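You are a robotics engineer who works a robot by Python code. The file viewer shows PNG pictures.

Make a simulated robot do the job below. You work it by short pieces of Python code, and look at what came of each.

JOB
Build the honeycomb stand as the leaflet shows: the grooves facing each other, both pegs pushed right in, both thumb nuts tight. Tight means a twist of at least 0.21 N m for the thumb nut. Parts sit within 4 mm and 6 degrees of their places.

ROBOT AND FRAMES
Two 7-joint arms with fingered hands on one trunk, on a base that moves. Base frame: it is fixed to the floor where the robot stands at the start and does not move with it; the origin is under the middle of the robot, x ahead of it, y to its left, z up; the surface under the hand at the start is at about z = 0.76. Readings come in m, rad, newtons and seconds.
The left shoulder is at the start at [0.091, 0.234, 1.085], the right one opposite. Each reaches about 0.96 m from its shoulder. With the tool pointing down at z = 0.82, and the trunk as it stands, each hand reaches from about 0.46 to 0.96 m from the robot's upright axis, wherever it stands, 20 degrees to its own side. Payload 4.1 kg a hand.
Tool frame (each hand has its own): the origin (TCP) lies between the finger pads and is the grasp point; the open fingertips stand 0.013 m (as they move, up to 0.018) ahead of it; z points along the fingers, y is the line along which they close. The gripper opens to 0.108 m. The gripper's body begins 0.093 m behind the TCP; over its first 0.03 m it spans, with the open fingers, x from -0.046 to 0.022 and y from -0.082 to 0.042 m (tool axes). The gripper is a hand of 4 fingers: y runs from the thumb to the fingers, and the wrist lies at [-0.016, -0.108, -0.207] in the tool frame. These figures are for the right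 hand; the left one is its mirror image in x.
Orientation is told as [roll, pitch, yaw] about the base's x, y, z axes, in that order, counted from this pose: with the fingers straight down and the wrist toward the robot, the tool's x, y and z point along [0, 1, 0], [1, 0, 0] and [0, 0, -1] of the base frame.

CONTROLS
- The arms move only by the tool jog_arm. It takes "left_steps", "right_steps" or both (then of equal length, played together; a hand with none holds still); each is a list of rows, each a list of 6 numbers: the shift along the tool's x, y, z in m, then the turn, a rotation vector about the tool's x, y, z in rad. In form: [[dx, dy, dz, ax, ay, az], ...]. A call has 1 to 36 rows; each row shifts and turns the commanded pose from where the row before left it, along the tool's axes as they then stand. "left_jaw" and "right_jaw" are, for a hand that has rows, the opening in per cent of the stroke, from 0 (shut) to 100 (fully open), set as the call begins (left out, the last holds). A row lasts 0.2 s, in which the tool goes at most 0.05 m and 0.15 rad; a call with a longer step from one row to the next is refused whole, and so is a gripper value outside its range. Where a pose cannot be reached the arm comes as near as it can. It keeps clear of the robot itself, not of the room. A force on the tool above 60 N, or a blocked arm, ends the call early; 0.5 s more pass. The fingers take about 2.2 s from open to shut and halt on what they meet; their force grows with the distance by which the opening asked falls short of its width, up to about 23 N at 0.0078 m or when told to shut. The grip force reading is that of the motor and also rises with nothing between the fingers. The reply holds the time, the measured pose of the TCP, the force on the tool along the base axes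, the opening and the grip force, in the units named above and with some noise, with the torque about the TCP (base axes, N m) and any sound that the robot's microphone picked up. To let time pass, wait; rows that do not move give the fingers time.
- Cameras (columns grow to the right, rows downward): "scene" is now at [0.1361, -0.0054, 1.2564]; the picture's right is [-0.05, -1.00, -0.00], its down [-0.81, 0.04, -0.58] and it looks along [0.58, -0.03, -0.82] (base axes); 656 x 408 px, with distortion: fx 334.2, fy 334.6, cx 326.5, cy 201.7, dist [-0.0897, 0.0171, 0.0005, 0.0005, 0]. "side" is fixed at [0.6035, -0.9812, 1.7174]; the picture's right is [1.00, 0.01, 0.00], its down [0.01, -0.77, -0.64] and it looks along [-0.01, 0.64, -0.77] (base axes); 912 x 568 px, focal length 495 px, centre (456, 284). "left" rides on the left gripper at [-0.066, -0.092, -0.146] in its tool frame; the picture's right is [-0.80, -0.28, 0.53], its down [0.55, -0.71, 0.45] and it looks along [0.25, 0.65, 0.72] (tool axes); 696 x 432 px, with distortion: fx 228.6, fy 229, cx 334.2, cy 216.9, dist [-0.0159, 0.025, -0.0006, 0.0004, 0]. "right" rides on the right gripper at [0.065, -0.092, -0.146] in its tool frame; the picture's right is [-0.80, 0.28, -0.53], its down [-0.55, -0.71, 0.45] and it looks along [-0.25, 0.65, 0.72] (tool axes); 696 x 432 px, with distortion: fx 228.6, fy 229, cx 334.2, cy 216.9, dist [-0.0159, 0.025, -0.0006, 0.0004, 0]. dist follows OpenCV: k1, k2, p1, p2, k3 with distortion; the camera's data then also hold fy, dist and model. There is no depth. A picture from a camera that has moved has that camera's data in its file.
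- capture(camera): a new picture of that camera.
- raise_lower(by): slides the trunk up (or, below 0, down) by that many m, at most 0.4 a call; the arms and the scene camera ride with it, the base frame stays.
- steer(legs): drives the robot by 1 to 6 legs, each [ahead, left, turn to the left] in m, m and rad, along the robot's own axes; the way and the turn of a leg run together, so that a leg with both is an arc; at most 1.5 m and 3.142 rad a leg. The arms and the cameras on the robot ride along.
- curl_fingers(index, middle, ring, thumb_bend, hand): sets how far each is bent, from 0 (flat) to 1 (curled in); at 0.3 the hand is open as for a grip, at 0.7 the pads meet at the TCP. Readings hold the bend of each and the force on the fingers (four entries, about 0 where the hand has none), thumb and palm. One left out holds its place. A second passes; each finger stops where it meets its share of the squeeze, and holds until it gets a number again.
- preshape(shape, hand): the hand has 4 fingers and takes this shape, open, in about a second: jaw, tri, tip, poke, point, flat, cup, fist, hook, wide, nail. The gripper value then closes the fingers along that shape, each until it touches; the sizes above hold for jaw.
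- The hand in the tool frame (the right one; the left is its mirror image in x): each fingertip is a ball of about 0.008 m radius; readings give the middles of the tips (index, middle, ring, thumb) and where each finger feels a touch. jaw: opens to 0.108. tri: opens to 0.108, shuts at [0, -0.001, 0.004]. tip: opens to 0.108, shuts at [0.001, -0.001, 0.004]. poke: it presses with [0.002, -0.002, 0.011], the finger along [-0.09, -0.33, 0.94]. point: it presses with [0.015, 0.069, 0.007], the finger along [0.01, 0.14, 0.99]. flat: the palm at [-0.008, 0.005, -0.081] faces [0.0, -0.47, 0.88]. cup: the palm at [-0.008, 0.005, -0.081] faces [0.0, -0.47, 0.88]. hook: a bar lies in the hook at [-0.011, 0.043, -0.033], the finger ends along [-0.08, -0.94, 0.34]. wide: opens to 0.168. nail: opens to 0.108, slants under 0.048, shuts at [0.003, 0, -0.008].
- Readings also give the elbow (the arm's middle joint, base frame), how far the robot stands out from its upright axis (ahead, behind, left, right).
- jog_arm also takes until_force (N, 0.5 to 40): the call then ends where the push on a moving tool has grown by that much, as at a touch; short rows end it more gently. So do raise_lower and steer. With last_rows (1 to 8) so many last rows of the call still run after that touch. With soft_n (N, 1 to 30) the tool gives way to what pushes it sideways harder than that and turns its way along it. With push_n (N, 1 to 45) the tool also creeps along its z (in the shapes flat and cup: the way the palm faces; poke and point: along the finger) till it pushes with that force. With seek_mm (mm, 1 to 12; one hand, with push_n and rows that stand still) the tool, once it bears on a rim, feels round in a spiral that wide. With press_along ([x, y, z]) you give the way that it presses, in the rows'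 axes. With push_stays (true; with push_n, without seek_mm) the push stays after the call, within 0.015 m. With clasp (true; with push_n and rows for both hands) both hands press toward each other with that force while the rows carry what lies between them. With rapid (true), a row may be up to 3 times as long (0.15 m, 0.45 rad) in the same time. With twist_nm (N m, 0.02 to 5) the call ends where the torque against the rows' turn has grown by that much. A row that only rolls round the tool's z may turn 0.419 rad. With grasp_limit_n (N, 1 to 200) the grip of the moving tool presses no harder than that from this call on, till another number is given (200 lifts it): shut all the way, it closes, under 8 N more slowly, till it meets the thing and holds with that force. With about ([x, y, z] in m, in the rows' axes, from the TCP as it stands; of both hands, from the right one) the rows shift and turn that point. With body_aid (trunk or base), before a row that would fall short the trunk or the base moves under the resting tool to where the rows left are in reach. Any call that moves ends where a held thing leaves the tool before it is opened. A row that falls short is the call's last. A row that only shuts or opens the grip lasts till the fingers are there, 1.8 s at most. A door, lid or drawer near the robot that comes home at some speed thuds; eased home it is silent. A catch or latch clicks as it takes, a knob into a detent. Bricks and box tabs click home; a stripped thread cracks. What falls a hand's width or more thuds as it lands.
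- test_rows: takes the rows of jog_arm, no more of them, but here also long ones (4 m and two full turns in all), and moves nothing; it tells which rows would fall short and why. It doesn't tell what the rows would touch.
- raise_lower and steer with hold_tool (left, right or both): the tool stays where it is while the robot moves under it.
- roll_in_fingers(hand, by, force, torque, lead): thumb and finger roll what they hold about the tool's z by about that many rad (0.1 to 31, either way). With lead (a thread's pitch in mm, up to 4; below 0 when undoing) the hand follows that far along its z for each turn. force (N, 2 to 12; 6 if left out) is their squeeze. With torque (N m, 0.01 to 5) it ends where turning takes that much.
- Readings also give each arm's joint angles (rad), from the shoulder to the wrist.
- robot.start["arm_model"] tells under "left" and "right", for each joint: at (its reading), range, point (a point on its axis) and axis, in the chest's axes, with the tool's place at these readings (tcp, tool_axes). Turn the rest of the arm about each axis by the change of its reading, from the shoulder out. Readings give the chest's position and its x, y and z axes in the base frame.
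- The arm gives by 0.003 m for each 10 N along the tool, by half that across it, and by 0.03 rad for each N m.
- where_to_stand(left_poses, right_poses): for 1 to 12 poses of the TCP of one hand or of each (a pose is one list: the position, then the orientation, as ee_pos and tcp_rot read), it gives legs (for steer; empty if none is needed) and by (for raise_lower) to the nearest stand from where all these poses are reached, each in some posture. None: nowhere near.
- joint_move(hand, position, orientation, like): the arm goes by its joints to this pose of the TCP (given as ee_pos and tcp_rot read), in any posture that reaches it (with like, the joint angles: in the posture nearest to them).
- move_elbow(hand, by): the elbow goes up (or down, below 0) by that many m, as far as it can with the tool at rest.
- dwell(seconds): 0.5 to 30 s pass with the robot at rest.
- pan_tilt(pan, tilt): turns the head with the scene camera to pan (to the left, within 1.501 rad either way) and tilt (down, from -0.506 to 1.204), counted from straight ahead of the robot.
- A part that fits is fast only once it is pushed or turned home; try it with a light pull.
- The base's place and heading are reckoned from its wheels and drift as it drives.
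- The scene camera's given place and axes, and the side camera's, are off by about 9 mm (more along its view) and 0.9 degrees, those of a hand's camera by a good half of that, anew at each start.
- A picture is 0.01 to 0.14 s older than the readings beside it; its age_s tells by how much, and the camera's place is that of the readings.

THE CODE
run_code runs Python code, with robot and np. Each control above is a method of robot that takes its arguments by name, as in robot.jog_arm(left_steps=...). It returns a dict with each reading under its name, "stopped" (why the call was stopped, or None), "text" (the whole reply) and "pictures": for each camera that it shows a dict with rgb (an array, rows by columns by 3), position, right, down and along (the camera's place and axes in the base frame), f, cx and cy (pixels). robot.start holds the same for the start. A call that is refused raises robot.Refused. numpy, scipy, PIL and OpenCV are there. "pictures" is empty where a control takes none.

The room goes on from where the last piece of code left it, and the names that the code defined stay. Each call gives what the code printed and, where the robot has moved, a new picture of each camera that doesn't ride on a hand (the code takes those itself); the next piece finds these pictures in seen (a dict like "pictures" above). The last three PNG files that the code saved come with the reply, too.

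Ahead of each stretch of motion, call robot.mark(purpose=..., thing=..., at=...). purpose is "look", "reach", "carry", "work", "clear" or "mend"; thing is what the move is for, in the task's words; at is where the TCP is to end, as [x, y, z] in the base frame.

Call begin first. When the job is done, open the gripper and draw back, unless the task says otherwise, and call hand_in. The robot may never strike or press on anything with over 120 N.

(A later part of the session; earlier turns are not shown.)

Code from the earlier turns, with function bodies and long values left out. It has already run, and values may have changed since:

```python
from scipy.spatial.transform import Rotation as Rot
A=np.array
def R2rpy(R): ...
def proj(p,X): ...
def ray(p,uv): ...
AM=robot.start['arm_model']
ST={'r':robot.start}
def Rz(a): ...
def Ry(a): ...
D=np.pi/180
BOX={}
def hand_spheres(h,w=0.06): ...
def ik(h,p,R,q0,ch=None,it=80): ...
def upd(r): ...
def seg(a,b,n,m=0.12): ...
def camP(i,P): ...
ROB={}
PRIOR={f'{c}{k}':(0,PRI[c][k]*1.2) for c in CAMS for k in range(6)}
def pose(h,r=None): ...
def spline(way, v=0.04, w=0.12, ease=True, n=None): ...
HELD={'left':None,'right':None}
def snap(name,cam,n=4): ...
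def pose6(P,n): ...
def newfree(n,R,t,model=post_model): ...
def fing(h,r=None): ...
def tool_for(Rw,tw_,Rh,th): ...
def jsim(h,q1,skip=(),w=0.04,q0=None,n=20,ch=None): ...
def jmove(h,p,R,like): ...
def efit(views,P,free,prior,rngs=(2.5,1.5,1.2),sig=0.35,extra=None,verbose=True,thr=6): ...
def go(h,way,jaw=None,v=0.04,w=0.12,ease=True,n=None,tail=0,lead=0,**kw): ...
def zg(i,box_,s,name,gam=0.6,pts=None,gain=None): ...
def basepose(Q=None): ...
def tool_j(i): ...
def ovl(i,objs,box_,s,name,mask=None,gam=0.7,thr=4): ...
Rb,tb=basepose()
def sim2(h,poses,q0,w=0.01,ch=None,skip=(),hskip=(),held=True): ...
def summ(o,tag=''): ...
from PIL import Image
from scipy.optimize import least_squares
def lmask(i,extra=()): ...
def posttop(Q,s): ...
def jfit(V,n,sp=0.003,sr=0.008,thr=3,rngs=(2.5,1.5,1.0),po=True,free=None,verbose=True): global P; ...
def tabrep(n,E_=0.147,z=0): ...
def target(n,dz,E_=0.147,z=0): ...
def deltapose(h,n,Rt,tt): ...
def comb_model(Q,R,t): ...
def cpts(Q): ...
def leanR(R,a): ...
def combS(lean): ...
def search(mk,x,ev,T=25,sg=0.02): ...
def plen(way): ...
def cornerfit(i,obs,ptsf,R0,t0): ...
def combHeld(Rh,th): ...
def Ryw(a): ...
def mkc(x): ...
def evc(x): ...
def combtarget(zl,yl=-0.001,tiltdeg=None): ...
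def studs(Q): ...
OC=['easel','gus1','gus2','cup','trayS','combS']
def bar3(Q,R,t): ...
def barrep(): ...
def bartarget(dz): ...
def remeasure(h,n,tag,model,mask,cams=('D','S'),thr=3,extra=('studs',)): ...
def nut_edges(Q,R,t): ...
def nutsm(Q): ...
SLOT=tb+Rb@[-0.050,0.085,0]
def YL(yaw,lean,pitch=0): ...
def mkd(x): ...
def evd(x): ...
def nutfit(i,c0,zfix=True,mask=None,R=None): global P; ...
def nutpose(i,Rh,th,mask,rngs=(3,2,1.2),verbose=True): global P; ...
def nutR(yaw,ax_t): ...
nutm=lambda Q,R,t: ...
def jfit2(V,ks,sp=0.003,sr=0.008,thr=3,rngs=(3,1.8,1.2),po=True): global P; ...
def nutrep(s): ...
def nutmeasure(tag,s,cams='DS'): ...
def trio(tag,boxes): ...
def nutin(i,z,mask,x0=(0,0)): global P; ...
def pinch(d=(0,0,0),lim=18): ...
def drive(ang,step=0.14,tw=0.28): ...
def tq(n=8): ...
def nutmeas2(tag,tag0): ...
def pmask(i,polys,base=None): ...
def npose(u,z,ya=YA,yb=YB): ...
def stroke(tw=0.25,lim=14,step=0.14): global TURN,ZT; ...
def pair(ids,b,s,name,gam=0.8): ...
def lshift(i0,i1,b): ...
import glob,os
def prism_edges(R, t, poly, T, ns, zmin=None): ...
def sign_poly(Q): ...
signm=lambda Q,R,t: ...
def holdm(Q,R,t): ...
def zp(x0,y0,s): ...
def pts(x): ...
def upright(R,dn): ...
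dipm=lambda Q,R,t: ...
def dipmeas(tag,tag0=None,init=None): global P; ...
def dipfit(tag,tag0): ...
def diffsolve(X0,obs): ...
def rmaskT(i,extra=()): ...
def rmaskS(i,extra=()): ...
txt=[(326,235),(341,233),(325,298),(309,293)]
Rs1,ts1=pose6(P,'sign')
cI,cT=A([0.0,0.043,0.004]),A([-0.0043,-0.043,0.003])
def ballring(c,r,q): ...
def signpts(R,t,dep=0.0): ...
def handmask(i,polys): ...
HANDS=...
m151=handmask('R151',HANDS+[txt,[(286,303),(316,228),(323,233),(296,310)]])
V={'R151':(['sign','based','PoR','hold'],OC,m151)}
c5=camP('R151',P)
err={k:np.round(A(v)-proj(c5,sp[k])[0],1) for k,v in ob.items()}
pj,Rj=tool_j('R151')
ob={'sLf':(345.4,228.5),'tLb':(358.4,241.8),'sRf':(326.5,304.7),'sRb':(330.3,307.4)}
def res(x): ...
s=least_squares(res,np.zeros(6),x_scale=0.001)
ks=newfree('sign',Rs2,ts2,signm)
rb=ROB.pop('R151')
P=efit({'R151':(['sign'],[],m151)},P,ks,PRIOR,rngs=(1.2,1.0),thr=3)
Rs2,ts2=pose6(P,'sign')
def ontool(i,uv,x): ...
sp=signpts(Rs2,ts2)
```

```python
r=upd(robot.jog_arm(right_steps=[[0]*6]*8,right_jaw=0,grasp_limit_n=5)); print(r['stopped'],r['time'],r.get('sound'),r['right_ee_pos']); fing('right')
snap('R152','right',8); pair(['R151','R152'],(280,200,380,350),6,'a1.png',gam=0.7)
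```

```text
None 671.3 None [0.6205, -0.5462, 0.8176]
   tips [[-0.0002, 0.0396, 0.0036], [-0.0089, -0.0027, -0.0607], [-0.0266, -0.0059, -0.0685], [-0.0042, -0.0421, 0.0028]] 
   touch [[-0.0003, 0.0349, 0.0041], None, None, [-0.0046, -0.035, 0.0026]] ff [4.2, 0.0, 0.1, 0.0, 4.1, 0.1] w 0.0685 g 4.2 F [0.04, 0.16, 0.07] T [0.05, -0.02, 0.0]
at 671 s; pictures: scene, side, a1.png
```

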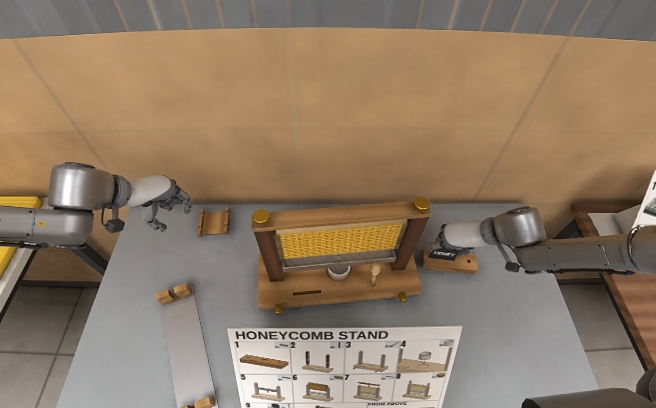

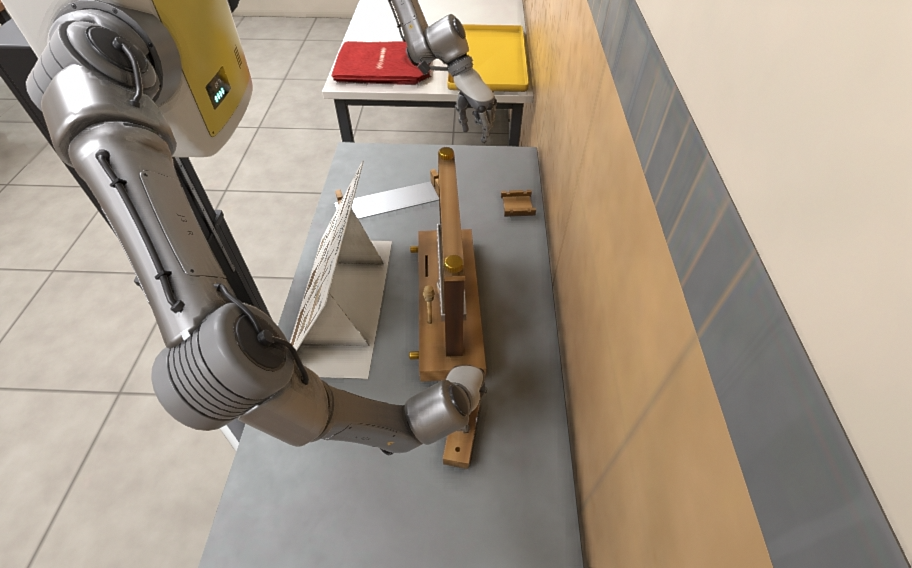

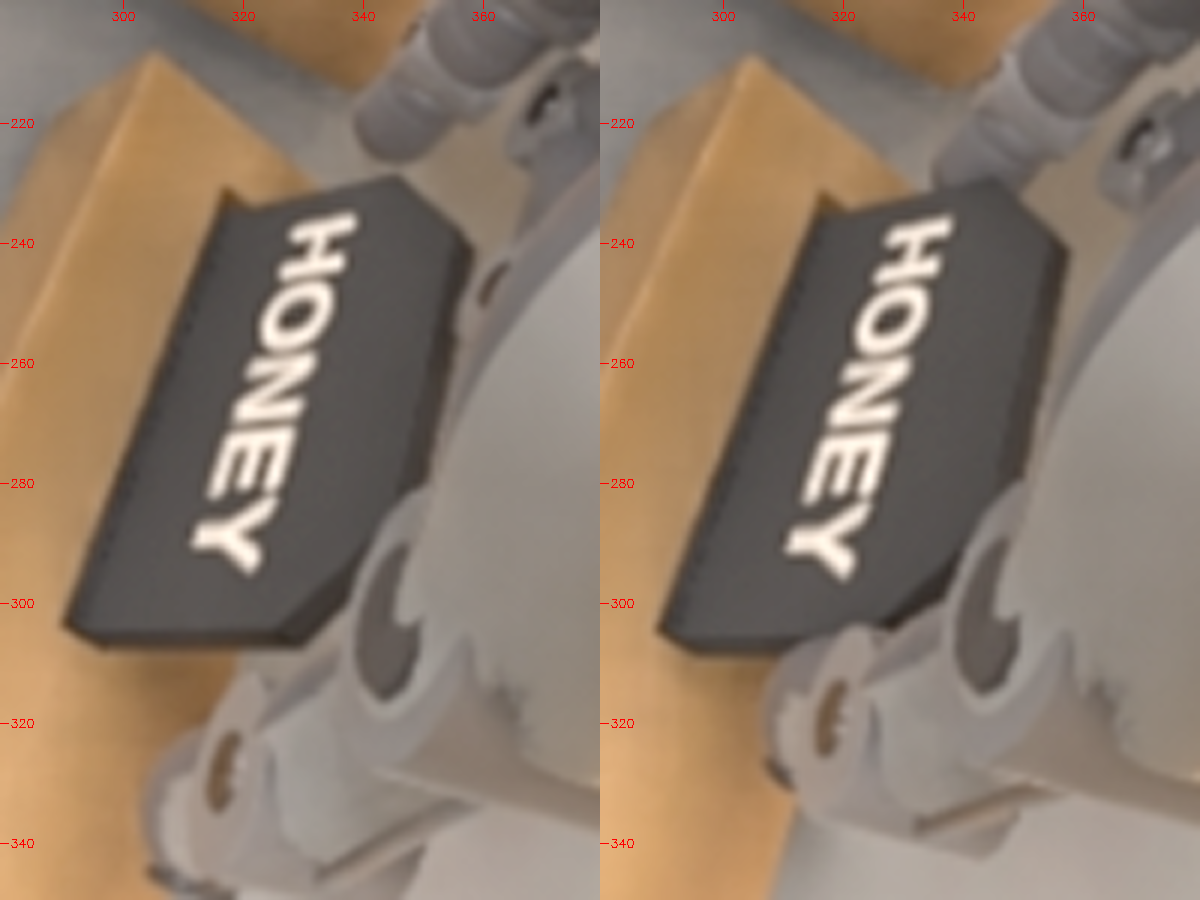

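```python
hand_spheres_jaw=hand_spheres
def hand_spheres(h,w=0.06):
    S=[]
    def sg(a,b,r0,r1,n):
        for t in np.linspace(0,1,n): S.append(np.r_[A(a)*(1-t)+A(b)*t,r0*(1-t)+r1*t])
    sg([-0.016,-0.075,-0.163],[-0.014,-0.05,-0.13],0.043,0.036,2)
    sg([-0.013,-0.03,-0.115],[-0.013,0.008,-0.095],0.036,0.034,3)
    yt=w/2+0.008; ym=0.036+0.28*w
    sg([0.011,0.028,-0.08],[0.006,ym,-0.04],0.012,0.010,3); sg([0.006,ym,-0.04],[0,yt,0.004],0.010,0.008,4)
    for x,dz in ((-0.010,0),(-0.029,-0.007)):
        sg([x*1.2,0.028,-0.08],[x*1.05,0.027,-0.035+dz],0.012,0.010,4); sg([x*1.05,0.027,-0.035+dz],[x,0.0,-0.036+dz],0.010,0.009,3); sg([x,0,-0.036+dz],[x,-0.004,-0.06+dz],0.009,0.008,2)
    sg([-0.003,-0.04,-0.09],[-0.003,-0.035-0.22*w,-0.045],0.018,0.012,3); sg([-0.003,-0.035-0.22*w,-0.045],[-0.004,-yt,0.003],0.012,0.008,4)
    S.append([0.065,-0.092,-0.146,0.02]); S=A(S)
    if h=='left': S[:,0]*=-1
    return S
BOX['dipperS']=(A([0.5366,-0.334,0.868]),A([0.013,0.015,0.058]),np.eye(3)); sign0=BOX.pop('sign0')
pj,Rj=tool_j('R151'); RhS,thS=Rj.T@Rs2,Rj.T@(ts2-pj)
HELD['right']=A([[*(thS+RhS@[0,y,z]),0.003] for y in (-0.033,-0.011,0.011,0.033) for z in (-0.019,0.005,0.03)])
pr,Rr=pose('right'); qr=A(ST['r']['right_joint angles'])
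phv,Rhv=tool_for(Rb,SLOT+Rb@[-0.005,0,0.028],RhS,thS); pfin,_=tool_for(Rb,SLOT+[0,0,-0.008],RhS,thS); print(phv,pfin,np.degrees(R2rpy(Rhv)))
def sl(u): return Rr@Rot.from_rotvec(Rot.from_matrix(Rr.T@Rhv).as_rotvec()*u).as_matrix()
def mkway(x):
    return [(pr+Rs2[:,2]*0.034,Rr),(A([0.595,-0.555,0.915])+x[0:3],sl(0.15)),(A([0.52,-0.50,0.97])+x[3:6],sl(0.45+x[15])),(A([0.50,-0.36,0.985])+x[6:9],sl(0.8+x[16])),(A([0.50,-0.24,0.965])+x[9:12],sl(0.95+x[17])),(A([0.503,-0.18,0.915])+x[12:15],Rhv),(phv,Rhv)]
def ev(x):
    ps=spline([(pr,Rr)]+mkway(x),0.03,0.1)+[(phv+(pfin-phv)*u,Rhv) for u in (0.5,1)]
    o=sim2('right',ps,qr,w=0.07,hskip=('holder','table','base')); return o
o=ev(np.zeros(18)); summ(o)
for x in o: print(np.round(x[0],2),x[2],x[3],x[4])
```

```text
[ 0.5118 -0.1686  0.8671] [ 0.5167 -0.1683  0.8311] [-23.3154  -2.0277  91.2525]
 25 arm (-0.001, 'easel', 21) hand (-0.003, 'easel', 19) held (0.018, 'dipperS', 15) bad [] marg 0.28 dq 0.12 q [ 0.76  0.57 -1.81  1.7  -0.24 -0.47  0.66] elb [ 0.42 -0.58  1.18]
[ 0.78  1.07 -1.79  1.31  0.05  0.37  0.6 ] (0.175, 'barS') (0.055, 'postR') (0.087, 'postR')
[ 0.82  1.11 -1.81  1.37  0.04  0.36  0.63] (0.175, 'barS') (0.057, 'postR') (0.087, 'postR')
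[ 0.84  1.18 -1.81  1.46  0.01  0.34  0.64] (0.179, 'barS') (0.058, 'postR') (0.089, 'postR')
[ 0.85  1.26 -1.81  1.57 -0.02  0.31  0.64] (0.186, 'barS') (0.061, 'postR') (0.091, 'postR')
[ 0.85  1.32 -1.8   1.67 -0.04  0.28  0.63] (0.192, 'barS') (0.059, 'postR') (0.09, 'postR')
[ 0.84  1.39 -1.79  1.78 -0.07  0.23  0.62] (0.192, 'barS') (0.051, 'postR') (0.08, 'postR')
[ 0.81  1.43 -1.77  1.9  -0.11  0.16  0.61] (0.189, 'nutR') (0.049, 'postR') (0.068, 'postR')
[ 0.8   1.45 -1.76  1.99 -0.13  0.09  0.61] (0.182, 'easel') (0.049, 'postR') (0.062, 'postR')
[ 0.8   1.44 -1.77  2.05 -0.16  0.03  0.61] (0.167, 'easel') (0.042, 'postR') (0.057, 'postR')
[ 0.82  1.42 -1.79  2.1  -0.18 -0.05  0.62] (0.149, 'easel') (0.037, 'postR') (0.057, 'postR')
[ 0.85  1.38 -1.81  2.15 -0.19 -0.13  0.62] (0.129, 'easel') (0.041, 'postR') (0.051, 'dipperS')
[ 0.88  1.32 -1.84  2.19 -0.19 -0.22  0.63] (0.11, 'easel') (0.046, 'postR') (0.028, 'dipperS')
[ 0.9   1.25 -1.86  2.22 -0.19 -0.3   0.63] (0.094, 'easel') (0.049, 'barS') (0.023, 'dipperS')
[ 0.93  1.18 -1.88  2.23 -0.18 -0.38  0.64] (0.083, 'easel') (0.048, 'barS') (0.022, 'dipperS')
[ 0.94  1.11 -1.88  2.23 -0.17 -0.45  0.64] (0.076, 'easel') (0.047, 'barS') (0.019, 'dipperS')
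[ 0.95  1.02 -1.89  2.22 -0.15 -0.52  0.65] (0.07, 'easel') (0.042, 'easel') (0.018, 'dipperS')
[ 0.96  0.94 -1.88  2.2  -0.14 -0.57  0.65] (0.063, 'easel') (0.035, 'easel') (0.031, 'dipperS')
[ 0.96  0.87 -1.88  2.17 -0.14 -0.61  0.66] (0.055, 'easel') (0.027, 'easel') (0.049, 'trayS')
[ 0.94  0.78 -1.88  2.11 -0.13 -0.64  0.66] (0.041, 'easel') (0.012, 'easel') (0.045, 'trayS')
[ 0.92  0.71 -1.87  2.03 -0.14 -0.64  0.66] (0.022, 'easel') (-0.003, 'easel') (0.042, 'trayS')
[ 0.88  0.66 -1.86  1.95 -0.16 -0.61  0.66] (0.006, 'easel') (0.002, 'easel') (0.039, 'trayS')
[ 0.85  0.63 -1.85  1.87 -0.18 -0.57  0.66] (-0.001, 'easel') (0.017, 'easel') (0.034, 'trayS')
[ 0.83  0.61 -1.84  1.82 -0.19 -0.54  0.66] (0.004, 'easel') (0.019, 'trayS') (0.033, 'trayS')
[ 0.79  0.59 -1.83  1.76 -0.21 -0.51  0.66] (0.009, 'easel') (0.012, 'trayS') (0.034, 'cup')
[ 0.76  0.57 -1.81  1.7  -0.24 -0.47  0.66] (0.013, 'easel') (0.01, 'trayS') (0.032, 'cup')
at 671 s; pictures: none, as the robot has not moved
```

```python
def Rv(dyaw,dlean): return Rz(dyaw)@Rb@Ry(dlean)@Rb.T@Rhv
pmid=A([0.505,-0.44,0.985])
def mk2(x):
    return [(pmid+x[0:3],Rv(-0.05+4*x[12],0.08+4*x[13])),(A([0.508,-0.30,0.985])+x[3:6],Rv(4*x[14],0.12+4*x[15])),(A([0.512,-0.195,0.955])+x[6:9],Rv(4*x[16],0.15+4*x[17])),(A([0.513,-0.172,0.905])+x[9:12],Rv(4*x[18],0.12+4*x[19])),(phv,Rhv)]
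lo,hi=A(AM['right']['range']).T
def ev2(x,v=0.028):
    w=mk2(x); q,ok=ik('right',w[0][0],w[0][1],A([1.2,1.25,-2.2,2.05,-0.7,-0.1,1.2])+x[20]*8*A([0.5,-0.25,-0.6,-0.15,-0.7,0,1.0]))
    ps=[w[0]]+spline(w,v,0.08)+[(phv+(pfin-phv)*u,Rhv) for u in (0.5,1)]
    o=sim2('right',ps,q,w=0.07,hskip=('holder','table','base'))
    dq=max(np.abs(o[k+1][0]-o[k][0]).max() for k in range(len(o)-1))
    cl=A([min(x_[2][0]*0.8,x_[3][0],x_[4][0]) for x_ in o[:-3]]); ca=min(x_[2][0] for x_ in o[-3:])
    return 40*min(cl.min(),0.025)+20*min(ca,0.04)+5*np.minimum(cl,0.03).mean()-max(dq-0.15,0)*3-0.01*len(o)-15*(x[:20]**2).sum()+min(min(x_[6] for x_ in o),0.25),o
x=np.zeros(21); s_,o=ev2(x); summ(o,'%.2f'%s_)
xb,ob=search(mk2,x,ev2,T=45,sg=0.006)
for x_ in ob: print(np.round(x_[0],2),x_[2],x_[3],x_[4])
```

```text
1.52 18 arm (0.033, 'easel', 15) hand (0.01, 'trayS', 17) held (0.017, 'dipperS', 6) bad [] marg 0.36 dq 0.10 q [ 0.98  0.52 -2.07  1.64 -0.53 -0.47  1.2 ] elb [ 0.47 -0.55  1.23]
318 [-0.001, -0.004, -0.003, -0.01, -0.003, -0.005, -0.008, 0.001, -0.011, 0.001, -0.009, -0.001, -0.002, 0.003, -0.004, 0.016, 0.001, -0.0, 0.014, -0.002, 0.014]
1.73 18 arm (0.033, 'easel', 15) hand (0.01, 'trayS', 17) held (0.026, 'dipperS', 3) bad [] marg 0.32 dq 0.12 q [ 0.98  0.52 -2.07  1.64 -0.53 -0.47  1.2 ] elb [ 0.47 -0.55  1.23]
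[ 0.89  1.39 -1.79  2.02 -0.81  0.06  1.28] (0.156, 'nutR') (0.042, 'postR') (0.063, 'postR')
[ 0.95  1.36 -1.87  2.03 -0.82  0.02  1.31] (0.149, 'nutR') (0.042, 'postR') (0.054, 'dipperS')
[ 1.05  1.31 -1.98  2.04 -0.82 -0.04  1.36] (0.137, 'nutR') (0.043, 'postR') (0.037, 'dipperS')
[ 1.16  1.23 -2.1   2.06 -0.79 -0.11  1.41] (0.125, 'nutR') (0.045, 'barS') (0.026, 'dipperS')
[ 1.24  1.15 -2.18  2.07 -0.74 -0.17  1.43] (0.113, 'nutR') (0.043, 'barS') (0.027, 'dipperS')
[ 1.28  1.07 -2.22  2.08 -0.67 -0.22  1.41] (0.103, 'nutR') (0.042, 'barS') (0.027, 'dipperS')
[ 1.31  1.   -2.24  2.08 -0.58 -0.25  1.38] (0.096, 'nutR') (0.039, 'barS') (0.027, 'dipperS')
[ 1.33  0.93 -2.24  2.09 -0.49 -0.31  1.34] (0.091, 'nutR') (0.038, 'barS') (0.026, 'dipperS')
[ 1.32  0.86 -2.23  2.09 -0.41 -0.37  1.29] (0.088, 'nutR') (0.036, 'barS') (0.036, 'dipperS')
[ 1.31  0.78 -2.21  2.06 -0.35 -0.41  1.26] (0.085, 'nutR') (0.035, 'barS') (0.056, 'trayS')
[ 1.29  0.72 -2.19  2.03 -0.32 -0.44  1.24] (0.082, 'nutR') (0.033, 'combS') (0.051, 'trayS')
[ 1.27  0.67 -2.18  1.98 -0.31 -0.45  1.23] (0.073, 'barS') (0.031, 'combS') (0.046, 'trayS')
[ 1.22  0.63 -2.15  1.89 -0.35 -0.41  1.21] (0.056, 'barS') (0.024, 'easel') (0.034, 'trayS')
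[ 1.16  0.6  -2.13  1.82 -0.39 -0.43  1.2 ] (0.053, 'barS') (0.022, 'easel') (0.028, 'trayS')
[ 1.1   0.57 -2.12  1.79 -0.44 -0.5   1.19] (0.041, 'easel') (0.023, 'trayS') (0.029, 'trayS')
[ 1.06  0.55 -2.11  1.77 -0.46 -0.54  1.19] (0.033, 'easel') (0.019, 'trayS') (0.033, 'trayS')
[ 1.02  0.54 -2.09  1.7  -0.5  -0.5   1.19] (0.033, 'easel') (0.012, 'trayS') (0.034, 'cup')
[ 0.98  0.52 -2.07  1.64 -0.53 -0.47  1.2 ] (0.036, 'easel') (0.01, 'trayS') (0.032, 'cup')
at 671 s; pictures: none, as the robot has not moved
```

```python
w2=mk2(xb); ps2=[w2[0]]+spline(w2,0.028,0.08)
pr,Rr=pose('right')
wayA=[(pr+Rs2[:,2]*0.034,Rr),(A([0.595,-0.555,0.915]),sl(0.15)),(A([0.512,-0.485,0.975]),Rv(-0.10,0.10))]
oA=sim2('right',spline([(pr,Rr)]+wayA,0.03,0.1),A(ST['r']['right_joint angles']),w=0.07,hskip=('holder','table','base')); summ(oA)
for K in (8,9):
    qK=ob[K][0]+0.0; print(K,ps2[K][0],np.degrees(R2rpy(ps2[K][1])))
    tr=jsim('right',qK,q0=oA[-1][0],w=0.07); print(np.round(tr[::3],3))
```

```text
10 arm (0.166, 'easel', 9) hand (0.044, 'postR', 9) held (0.057, 'postR', 8) bad [] marg 0.45 dq 0.10 q [ 0.81  1.45 -1.78  2.06 -0.17  0.02  0.61] elb [ 0.29 -0.79  1.4 ]
8 [ 0.499  -0.2571  0.9733] [-13.5352  -1.5649  90.5185]
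jsim arm (0.084, 'nutR', 11) hand (0.025, 'postR', 5) held (0.008, 'dipperS', 7)
[[ 0.512 -0.485  0.975]
 [ 0.516 -0.441  0.97 ]
 [ 0.517 -0.399  0.967]
 [ 0.516 -0.36   0.967]
 [ 0.512 -0.324  0.968]
 [ 0.507 -0.292  0.97 ]
 [ 0.501 -0.265  0.972]]
9 [ 0.5002 -0.2299  0.9649] [-13.9945  -1.5882  90.8024]
jsim arm (0.076, 'nutR', 11) hand (0.023, 'barS', 9) held (0.004, 'dipperS', 7)
[[ 0.512 -0.485  0.975]
 [ 0.518 -0.437  0.968]
 [ 0.52  -0.391  0.963]
 [ 0.519 -0.347  0.962]
 [ 0.516 -0.307  0.962]
 [ 0.51  -0.271  0.963]
 [ 0.503 -0.239  0.964]]
at 671 s; pictures: none, as the robot has not moved
```

```python
wayA=[(pr+Rs2[:,2]*0.034,Rr),(A([0.592,-0.555,0.92]),sl(0.15)),(A([0.502,-0.485,0.992]),Rv(-0.10,0.10))]
oA=sim2('right',spline([(pr,Rr)]+wayA,0.026,0.1),A(ST['r']['right_joint angles']),w=0.07,hskip=('holder','table','base')); summ(oA)
pK,RK=A([0.498,-0.250,0.988]),ps2[8][1]; qK,ok=ik('right',pK,RK,ob[8][0]+A([0.03,0,-0.03,0,-0.04,0,0.06])); print(qK,ok)
tr=jsim('right',qK,q0=oA[-1][0],w=0.07)
robot.mark(purpose='carry',thing='HONEY sign',at=[float(x) for x in pfin])
r=go('right',wayA,v=0.026,w=0.1); fing('right')
snap('R153','right',8); zg('R153',(250,200,380,350),6,'a1.png',gam=0.7)
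tr=jsim('right',qK,w=0.07)
```

```text
12 arm (0.175, 'barS', 1) hand (0.05, 'postR', 8) held (0.063, 'postR', 9) bad [] marg 0.40 dq 0.09 q [ 0.84  1.49 -1.81  2.12 -0.19  0.01  0.63] elb [ 0.29 -0.79  1.41]
[ 1.3883  0.8386 -2.263   2.1118 -0.4304 -0.3842  1.3587] True
jsim arm (0.092, 'nutR', 18) hand (0.027, 'barS', 11) held (0.017, 'dipperS', 7)
  go right 12 rows; stopped None err [-1.3  0.2  1.2] [ 0.5 -0.  -0.3] F [0.3, -0.3, 0.3] w 0.0686 q [0.812, 1.503, -1.78, 2.129, -0.206, 0.009, 0.634] elb [0.2816, -0.7957, 1.4088]  clr (0.175, 'easel')
   tips [[-0.0002, 0.0396, 0.0036], [-0.0089, -0.0027, -0.0607], [-0.0266, -0.0059, -0.0685], [-0.0042, -0.0421, 0.0028]] 
   touch [[-0.0007, 0.0345, 0.0044], None, None, [-0.0037, -0.035, 0.003]] ff [4.3, 0.0, 0.0, 0.0, 4.3, 0.0] w 0.0686 g 4.8 F [0.3, -0.3, 0.3] T [-0.02, 0.0, 0.04]
jsim arm (0.092, 'nutR', 19) hand (0.029, 'barS', 11) held (0.02, 'dipperS', 7)
at 674 s; pictures: scene, side, a1.png
```

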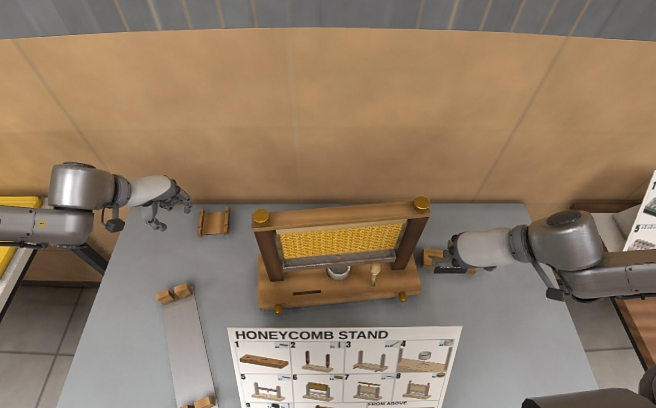

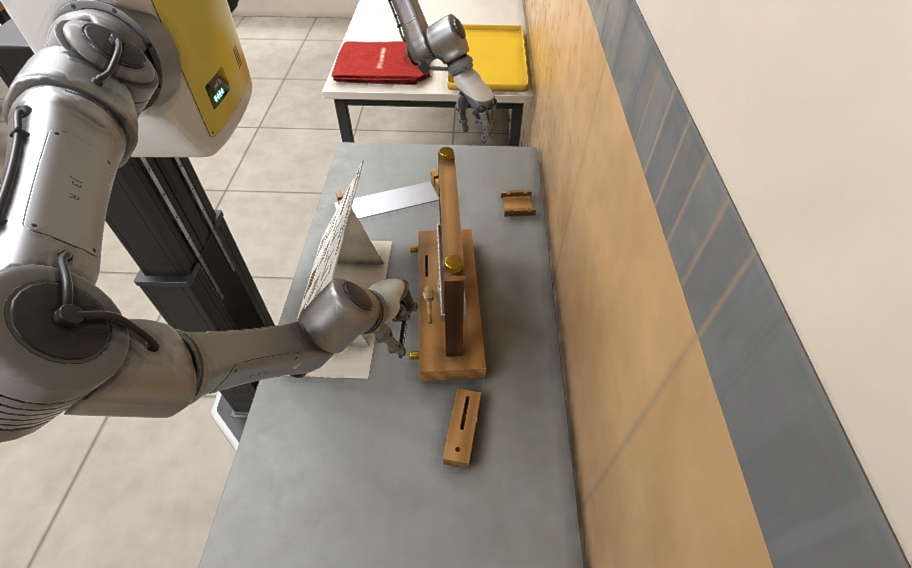

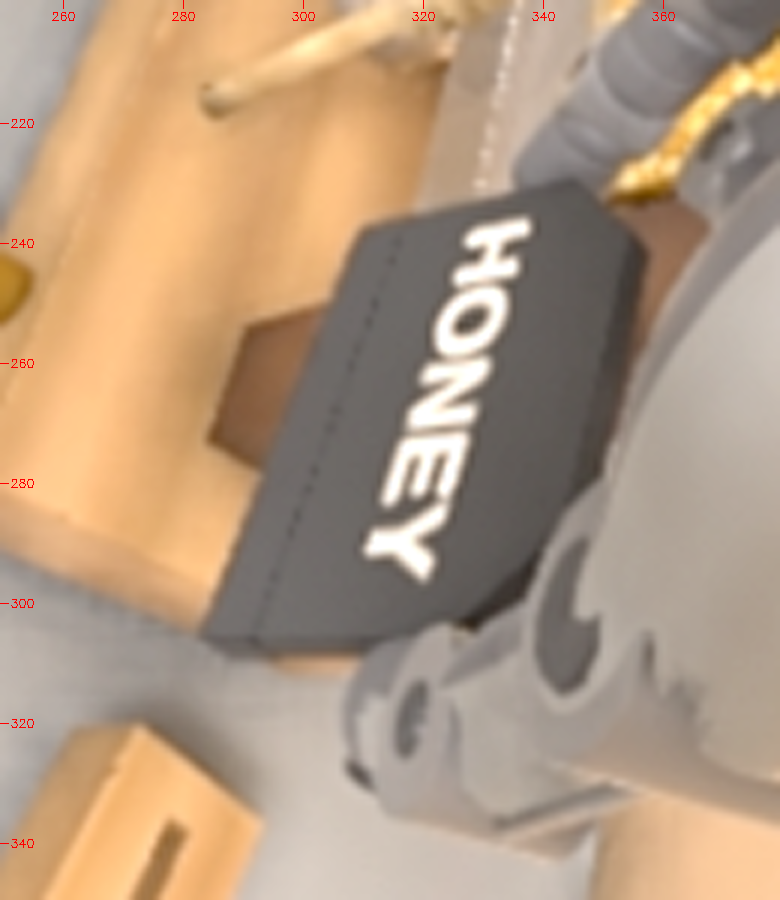

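```python
signm=lambda Q,R,t:(prism_edges(R,t,sign_poly(Q),Q['sT'],[12,10,4,10,4,10]),[])
HANDC=[[(334,226),(346,205),(362,185),(385,155),(430,150),(696,230),(696,432),(420,432),(395,340),(345,348),(305,334),(305,313),(320,302),(331,302),(339,295),(342,283),(351,277),(355,258),(360,242),(362,228),(352,230),(346,227),(336,229)]]
txt=[(325,236),(340,234),(324,298),(308,293)]
m153=pmask('R153',HANDC+[txt])
for k in range(6): P[f'jR153_{k}']=0.
pj,Rj=tool_j('R153'); ks=newfree('sign',Rj@RhS,pj+Rj@thS,signm); P['sD']=0.010; PRIOR['sD']=(0.010,0.004)
for k,sd in zip(ks,(0.001,0.001,0.001,0.015,0.05,0.015)): PRIOR[k]=(P[k],sd)
rb=ROB.pop('R153'); P=efit({'R153':(['sign'],[],m153)},P,ks+['sD'],PRIOR,rngs=(2,1.2,1.0),thr=3); ROB['R153']=rb
R,t=pose6(P,'sign'); Rh2,th2=Rj.T@R,Rj.T@(t-pj); print(np.round(Rot.from_matrix(RhS.T@Rh2).as_rotvec()/D,2),np.round((th2-thS)*1e3,1))
for n_,x in (('index',A([-0.0005,0.035,0.004])),('thumb',A([-0.0042,-0.035,0.0028]))): print(n_,np.round(Rh2.T@(x-th2)*1e3,1))
ovl('R153',['sign'],(275,220,365,320),9,'a1.png',mask=m153)
snap('D153','side',8); zg('D153',(385,305,425,365),12,'a2.png',gam=0.7)
```

```text
{'R153': (56, 0.08)}
sign_x=0.5004(0.6) sign_y=-0.4877(0.3) sign_z=0.9645(0.3) sign_a=0.0045(8.4) sign_b=-0.0319(10.2) sign_c=-0.0037(6.0) sD=0.0113(0.7)
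[ 0.35 -1.82 -0.16] [ 0.  -1.2 -0.4]
index [ 1.5 37.1 25.4]
thumb [  1.5 -33.   25.9]
at 674 s; pictures: a1.png, a2.png
```

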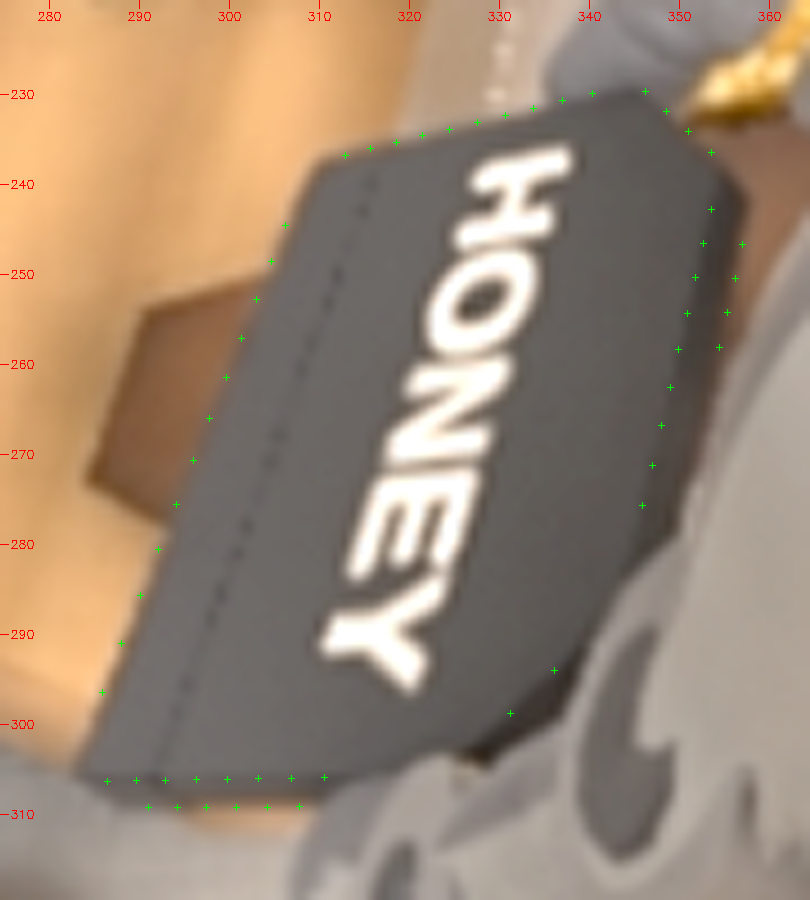

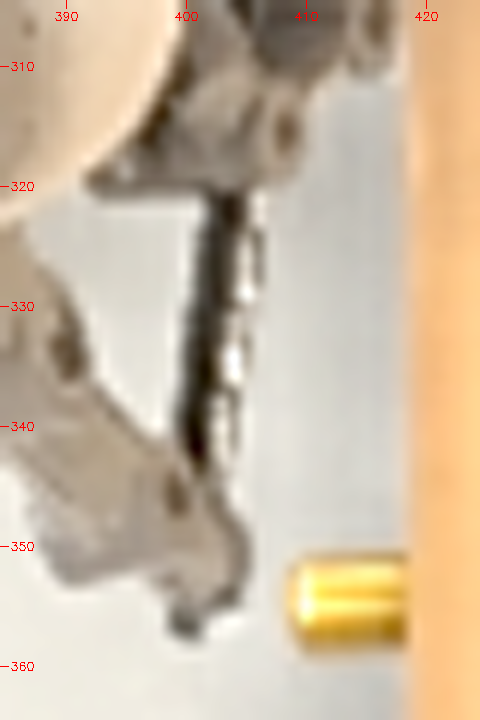

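```python
RhS=RhS@Rot.from_rotvec(0.5*Rot.from_matrix(RhS.T@Rh2).as_rotvec()).as_matrix(); thS=(thS+th2)/2
HELD['right']=A([[*(thS+RhS@[0,y,z]),0.003] for y in (-0.033,-0.011,0.011,0.033) for z in (-0.009,0.01,0.03)])
r=jmove('right',pK,RK,qK); fing('right')
phv,Rhv=tool_for(Rb,SLOT+Rb@[-0.001,0,0.019],RhS,thS); pfin,_=tool_for(Rb,SLOT+[0,0,-0.002],RhS,thS); print(phv,pfin,np.degrees(R2rpy(Rhv)))
wayB=w2[2:4]+[(phv,Rhv)]
oB=sim2('right',spline([pose('right')]+wayB,0.022,0.06)+[(pfin,Rhv)],A(r['right_joint angles']),w=0.07,hskip=('table','base')); summ(oB)
for x_ in oB: print(np.round(x_[0],2),x_[2],x_[3],x_[4])
```

```text
jmove right t 676.0 stopped None err [-0.1  0.1 -0.9] [ 0.   0.2 -0.1] q [1.365, 0.852, -2.241, 2.136, -0.375, -0.403, 1.283] elb [0.4981, -0.6237, 1.4014] 
   tips [[0.0005, 0.0402, 0.0053], [-0.0089, -0.0027, -0.0607], [-0.0266, -0.0059, -0.0685], [-0.0042, -0.0421, 0.0028]] 
   touch [[0.001, 0.0338, 0.0049], None, None, [-0.004, -0.0361, 0.0028]] ff [3.9, 0.0, 0.0, 0.1, 4.0, 0.0] w 0.0695 g 4.7 F [0.0, -0.3, 0.2] T [0.01, 0.01, 0.03]
[ 0.5162 -0.1676  0.858 ] [ 0.5172 -0.1676  0.837 ] [-22.4142  -1.8146  91.3038]
 11 arm (0.038, 'easel', 9) hand (0.008, 'trayS', 10) held (0.027, 'trayS', 7) bad [] marg 0.35 dq 0.07 q [ 0.98  0.53 -2.06  1.66 -0.48 -0.46  1.16] elb [ 0.47 -0.55  1.23]
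[ 1.34  0.83 -2.21  2.12 -0.33 -0.4   1.24] (0.095, 'nutR') (0.035, 'barS') (0.052, 'dipperS')
[ 1.32  0.79 -2.19  2.1  -0.3  -0.43  1.21] (0.093, 'nutR') (0.035, 'barS') (0.062, 'dipperS')
[ 1.29  0.74 -2.18  2.06 -0.29 -0.45  1.2 ] (0.088, 'nutR') (0.034, 'barS') (0.056, 'trayS')
[ 1.27  0.7  -2.17  2.02 -0.29 -0.45  1.2 ] (0.08, 'barS') (0.032, 'combS') (0.049, 'trayS')
[ 1.24  0.67 -2.15  1.97 -0.3  -0.44  1.19] (0.07, 'barS') (0.029, 'easel') (0.043, 'trayS')
[ 1.2   0.64 -2.14  1.9  -0.33 -0.41  1.18] (0.057, 'barS') (0.024, 'easel') (0.034, 'trayS')
[ 1.16  0.62 -2.12  1.84 -0.36 -0.4   1.16] (0.049, 'barS') (0.022, 'trayS') (0.028, 'trayS')
[ 1.1   0.59 -2.1   1.79 -0.39 -0.45  1.16] (0.05, 'easel') (0.022, 'trayS') (0.027, 'trayS')
[ 1.06  0.56 -2.09  1.75 -0.43 -0.48  1.15] (0.042, 'easel') (0.014, 'trayS') (0.029, 'trayS')
[ 1.03  0.55 -2.08  1.73 -0.44 -0.5   1.15] (0.038, 'easel') (0.01, 'trayS') (0.033, 'cup')
[ 0.98  0.53 -2.06  1.66 -0.48 -0.46  1.16] (0.038, 'easel') (0.008, 'trayS') (0.032, 'cup')
at 676 s; pictures: scene, side
```

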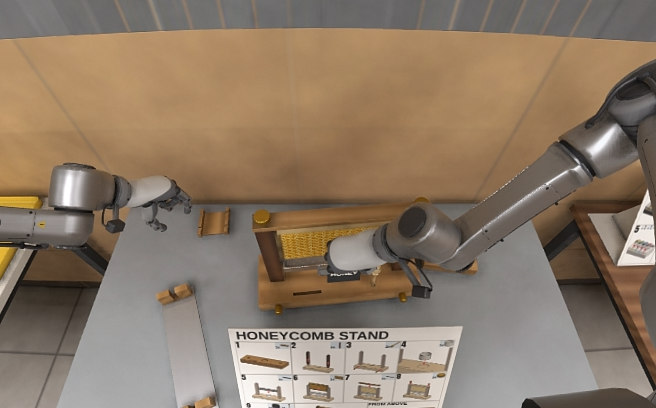

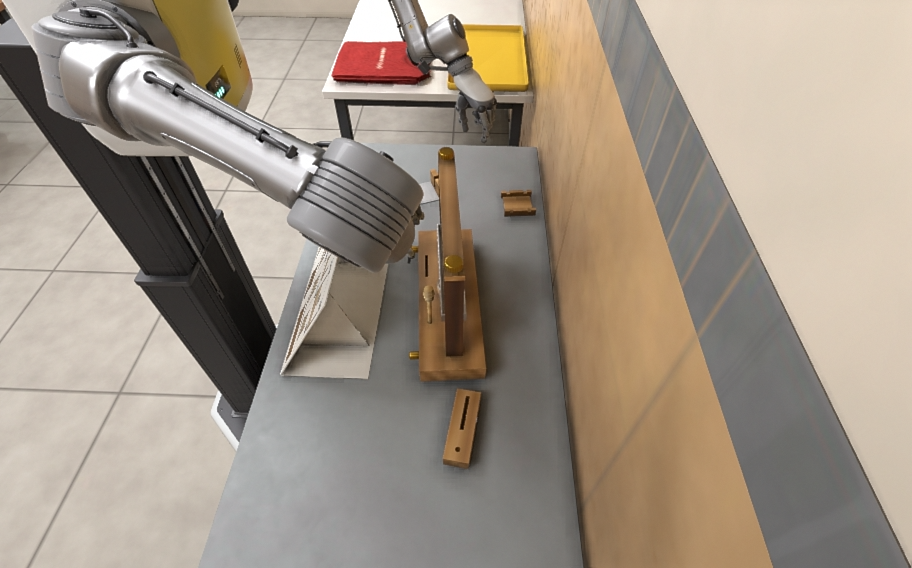

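```python
r=go('right',wayB,v=0.02,w=0.05,tail=1); fing('right')
for c,n in zip('RLDS',('right','left','side','scene')): snap(c+'154',n,8)
zg('R154',(255,205,385,345),6,'a1.png',gam=0.7)
zg('L154',(505,0,625,160),6,'a2.png',gam=0.7)
zg('S154',(275,245,365,310),10,'a3.png',gam=0.7)
```

```text
go right 12 rows; stopped None err [0.4 1.1 0.2] [ 0.1 -0.2  0. ] F [1.1, -0.3, -0.1] w 0.071 q [1.082, 0.531, -2.138, 1.733, -0.49, -0.522, 1.25] elb [0.4924, -0.5453, 1.2582]  clr (0.039, 'easel')
   tips [[0.0005, 0.0402, 0.0053], [-0.0089, -0.0027, -0.0607], [-0.0266, -0.0059, -0.0685], [-0.0042, -0.0421, 0.0028]] 
   touch [[0.0001, 0.0346, 0.0041], None, None, [-0.004, -0.0366, 0.0029]] ff [4.0, 0.0, 0.0, 0.0, 4.0, 0.1] w 0.071 g 5.4 F [1.1, -0.3, -0.1] T [0.02, -0.01, 0.02]
at 679 s; pictures: scene, side, a1.png, a2.png, a3.png
```

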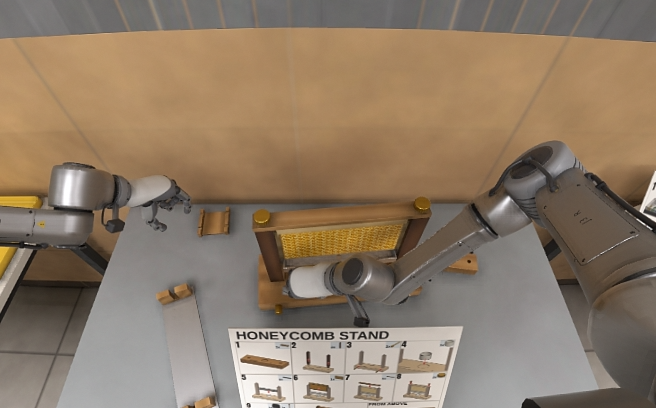

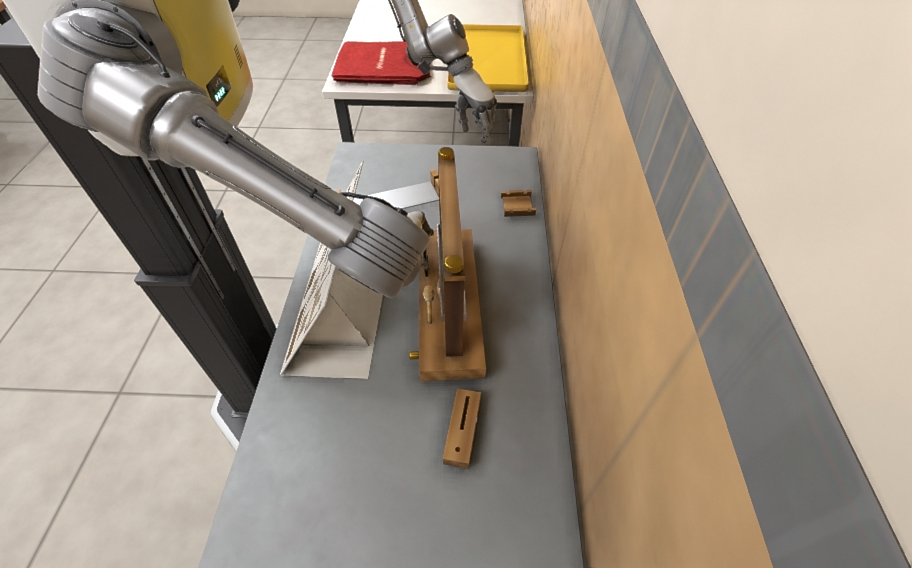

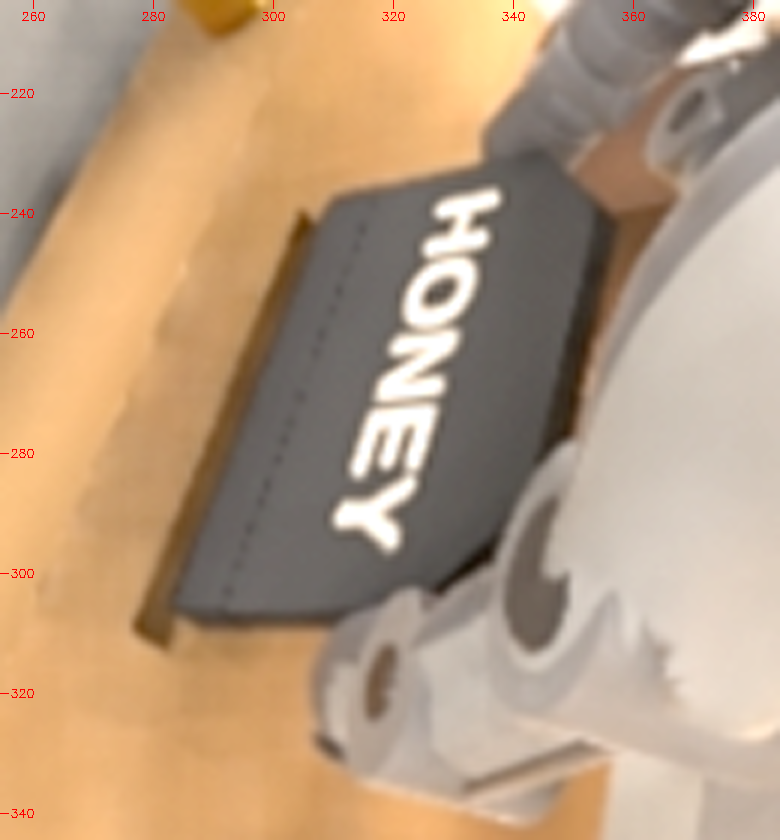

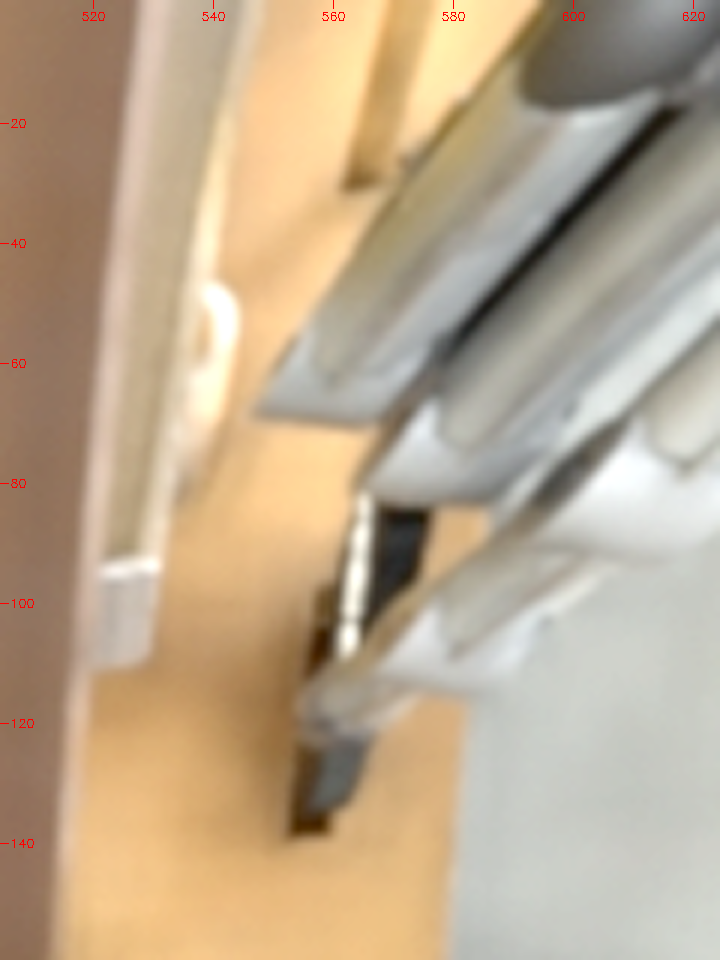

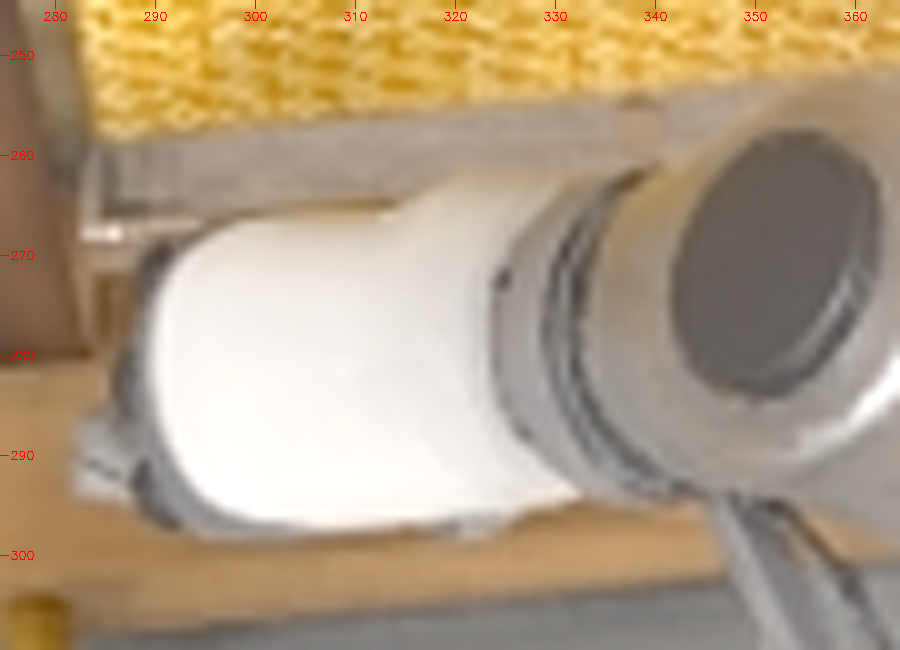

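```python
def signfit(tag,tag0,Lm=None,show=True,extraR=(),useL=True):
    global P
    for c in 'RL':
        for k in range(6): P[f'j{c}{tag}_{k}']=P.get(f'j{c}{tag0}_{k}',0.) if (c=='L' or tag0!='150') else 0.
    OBb=['based','PoL','PoR']
    mR=pmask('R'+tag,HANDC+[txt]+list(extraR)); mL=pmask('L'+tag,Lm,lmask('L'+tag))
    pj,Rj=tool_j('R'+tag); ks=newfree('sign',Rj@RhS,pj+Rj@thS,signm2)
    jfit2({'R'+tag:(OBb,OC+['__s'][:0],pmask('R'+tag,HANDC+[[(281,306),(309,235),(345,226),(360,240),(335,305),(290,311)]])),'L'+tag:(OBb,OC,mL)},[],po=False,rngs=(4,2,1.2))
    pj,Rj=tool_j('R'+tag); ks=newfree('sign',Rj@RhS,pj+Rj@thS,signm2)
    for k,sd in zip(ks,(0.0015,0.0015,0.001,0.015,0.05,0.015)): PRIOR[k]=(P[k],sd)
    V={'R'+tag:(OBb+['sign'],OC,mR)}
    if useL: V['L'+tag]=(OBb+['sign'],OC,mL)
    jfit2(V,ks,po=False,rngs=(2,1.3,1.0))
    R,t=pose6(P,'sign'); bot=t+R@[0,0,-P['sD']]
    print('bottom - slot (base axes mm)',np.round(Rb.T@(bot-SLOTc)*1e3,2),'rot deg',np.round(Rot.from_matrix(Rb.T@R).as_rotvec()/D,2))
    pj,Rj=tool_j('R'+tag); print('in hand change',np.round(Rot.from_matrix(RhS.T@Rj.T@R).as_rotvec()/D,2),np.round((Rj.T@(t-pj)-thS)*1e3,1))
    if show:
        ovl('R'+tag,OBb+['sign'],(265,220,365,325),8,'a1.png',mask=mR); ovl('L'+tag,OBb+['sign'],(540,75,590,150),11,'a2.png',mask=mL)
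        a,b=np.array(Image.open('a1.png')),np.array(Image.open('a2.png')); h=min(len(a),len(b)); Image.fromarray(np.hstack([a[:h],b[:h]])).save('a1.png'); os.remove('a2.png')
    return R,t
def signm2(Q,R,t):
    E=prism_edges(R,t,sign_poly(Q),Q['sT'],[12,14,4,10,4,14]); out=[E]
    for sy in (-1,1):
        X,T=seg(t+R@[-Q['sT']/2,sy*Q['sW']/2,-Q['sD']],t+R@[Q['sT']/2,sy*Q['sW']/2,-Q['sD']],3,0.25); out.append(np.c_[X,T,np.tile(R@[0,sy,0],(3,1)),np.tile(R@[0,0,-1],(3,1))])
    return np.concatenate(out),[(t+R@[0,0,(Q['sHs']-Q['sD'])/2],A([Q['sT']/2-0.0003,Q['sW']/2-0.0003,(Q['sHs']+Q['sD'])/2-0.0003]),R)]
R0b,t0b=basepose(P); SLOTc=t0b+R0b@[P['slx'],P['sly'],0]; print(SLOTc,SLOT); SLOTc[2]=0.811
Lm154=[[(544,68),(596,0),(696,0),(696,100),(586,117),(568,122),(556,125),(553,117),(563,106),(574,97),(586,86),(563,86),(561,79),(566,71)],[(560,80),(567,80),(565,110),(560,110)]]
Rw,tw_=signfit('154','150',Lm154)
```

```text
[ 0.5199 -0.1687  0.811 ] [ 0.5198 -0.1688  0.811 ]
{'R154': (109, 0.12), 'L154': (209, 0.16)}

{'R154': [-4.4, 0.4, 1.3, 9.1, 13.6, -3.0], 'L154': [-0.9, -0.7, 1.2, 4.9, 3.2, -0.5]}
{'R154': (181, 0.13), 'L154': (234, 0.18)}
sign_x=0.5196(0.1) sign_y=-0.1666(0.2) sign_z=0.8276(0.2) sign_a=0.0150(5.9) sign_b=-0.0261(3.5) sign_c=0.0182(3.3)
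{'R154': [-4.1, 0.2, 1.2, 8.9, 12.2, -2.7], 'L154': [-0.8, -1.1, 1.1, 3.7, 3.1, -0.4]}
bottom - slot (base axes mm) [0.29 2.34 5.31] rot deg [ 1.31 -2.32  1.44]
in hand change [ 0.81 -1.61  1.05] [-1.   0.2  1.1]
at 679 s; pictures: a1.png
```

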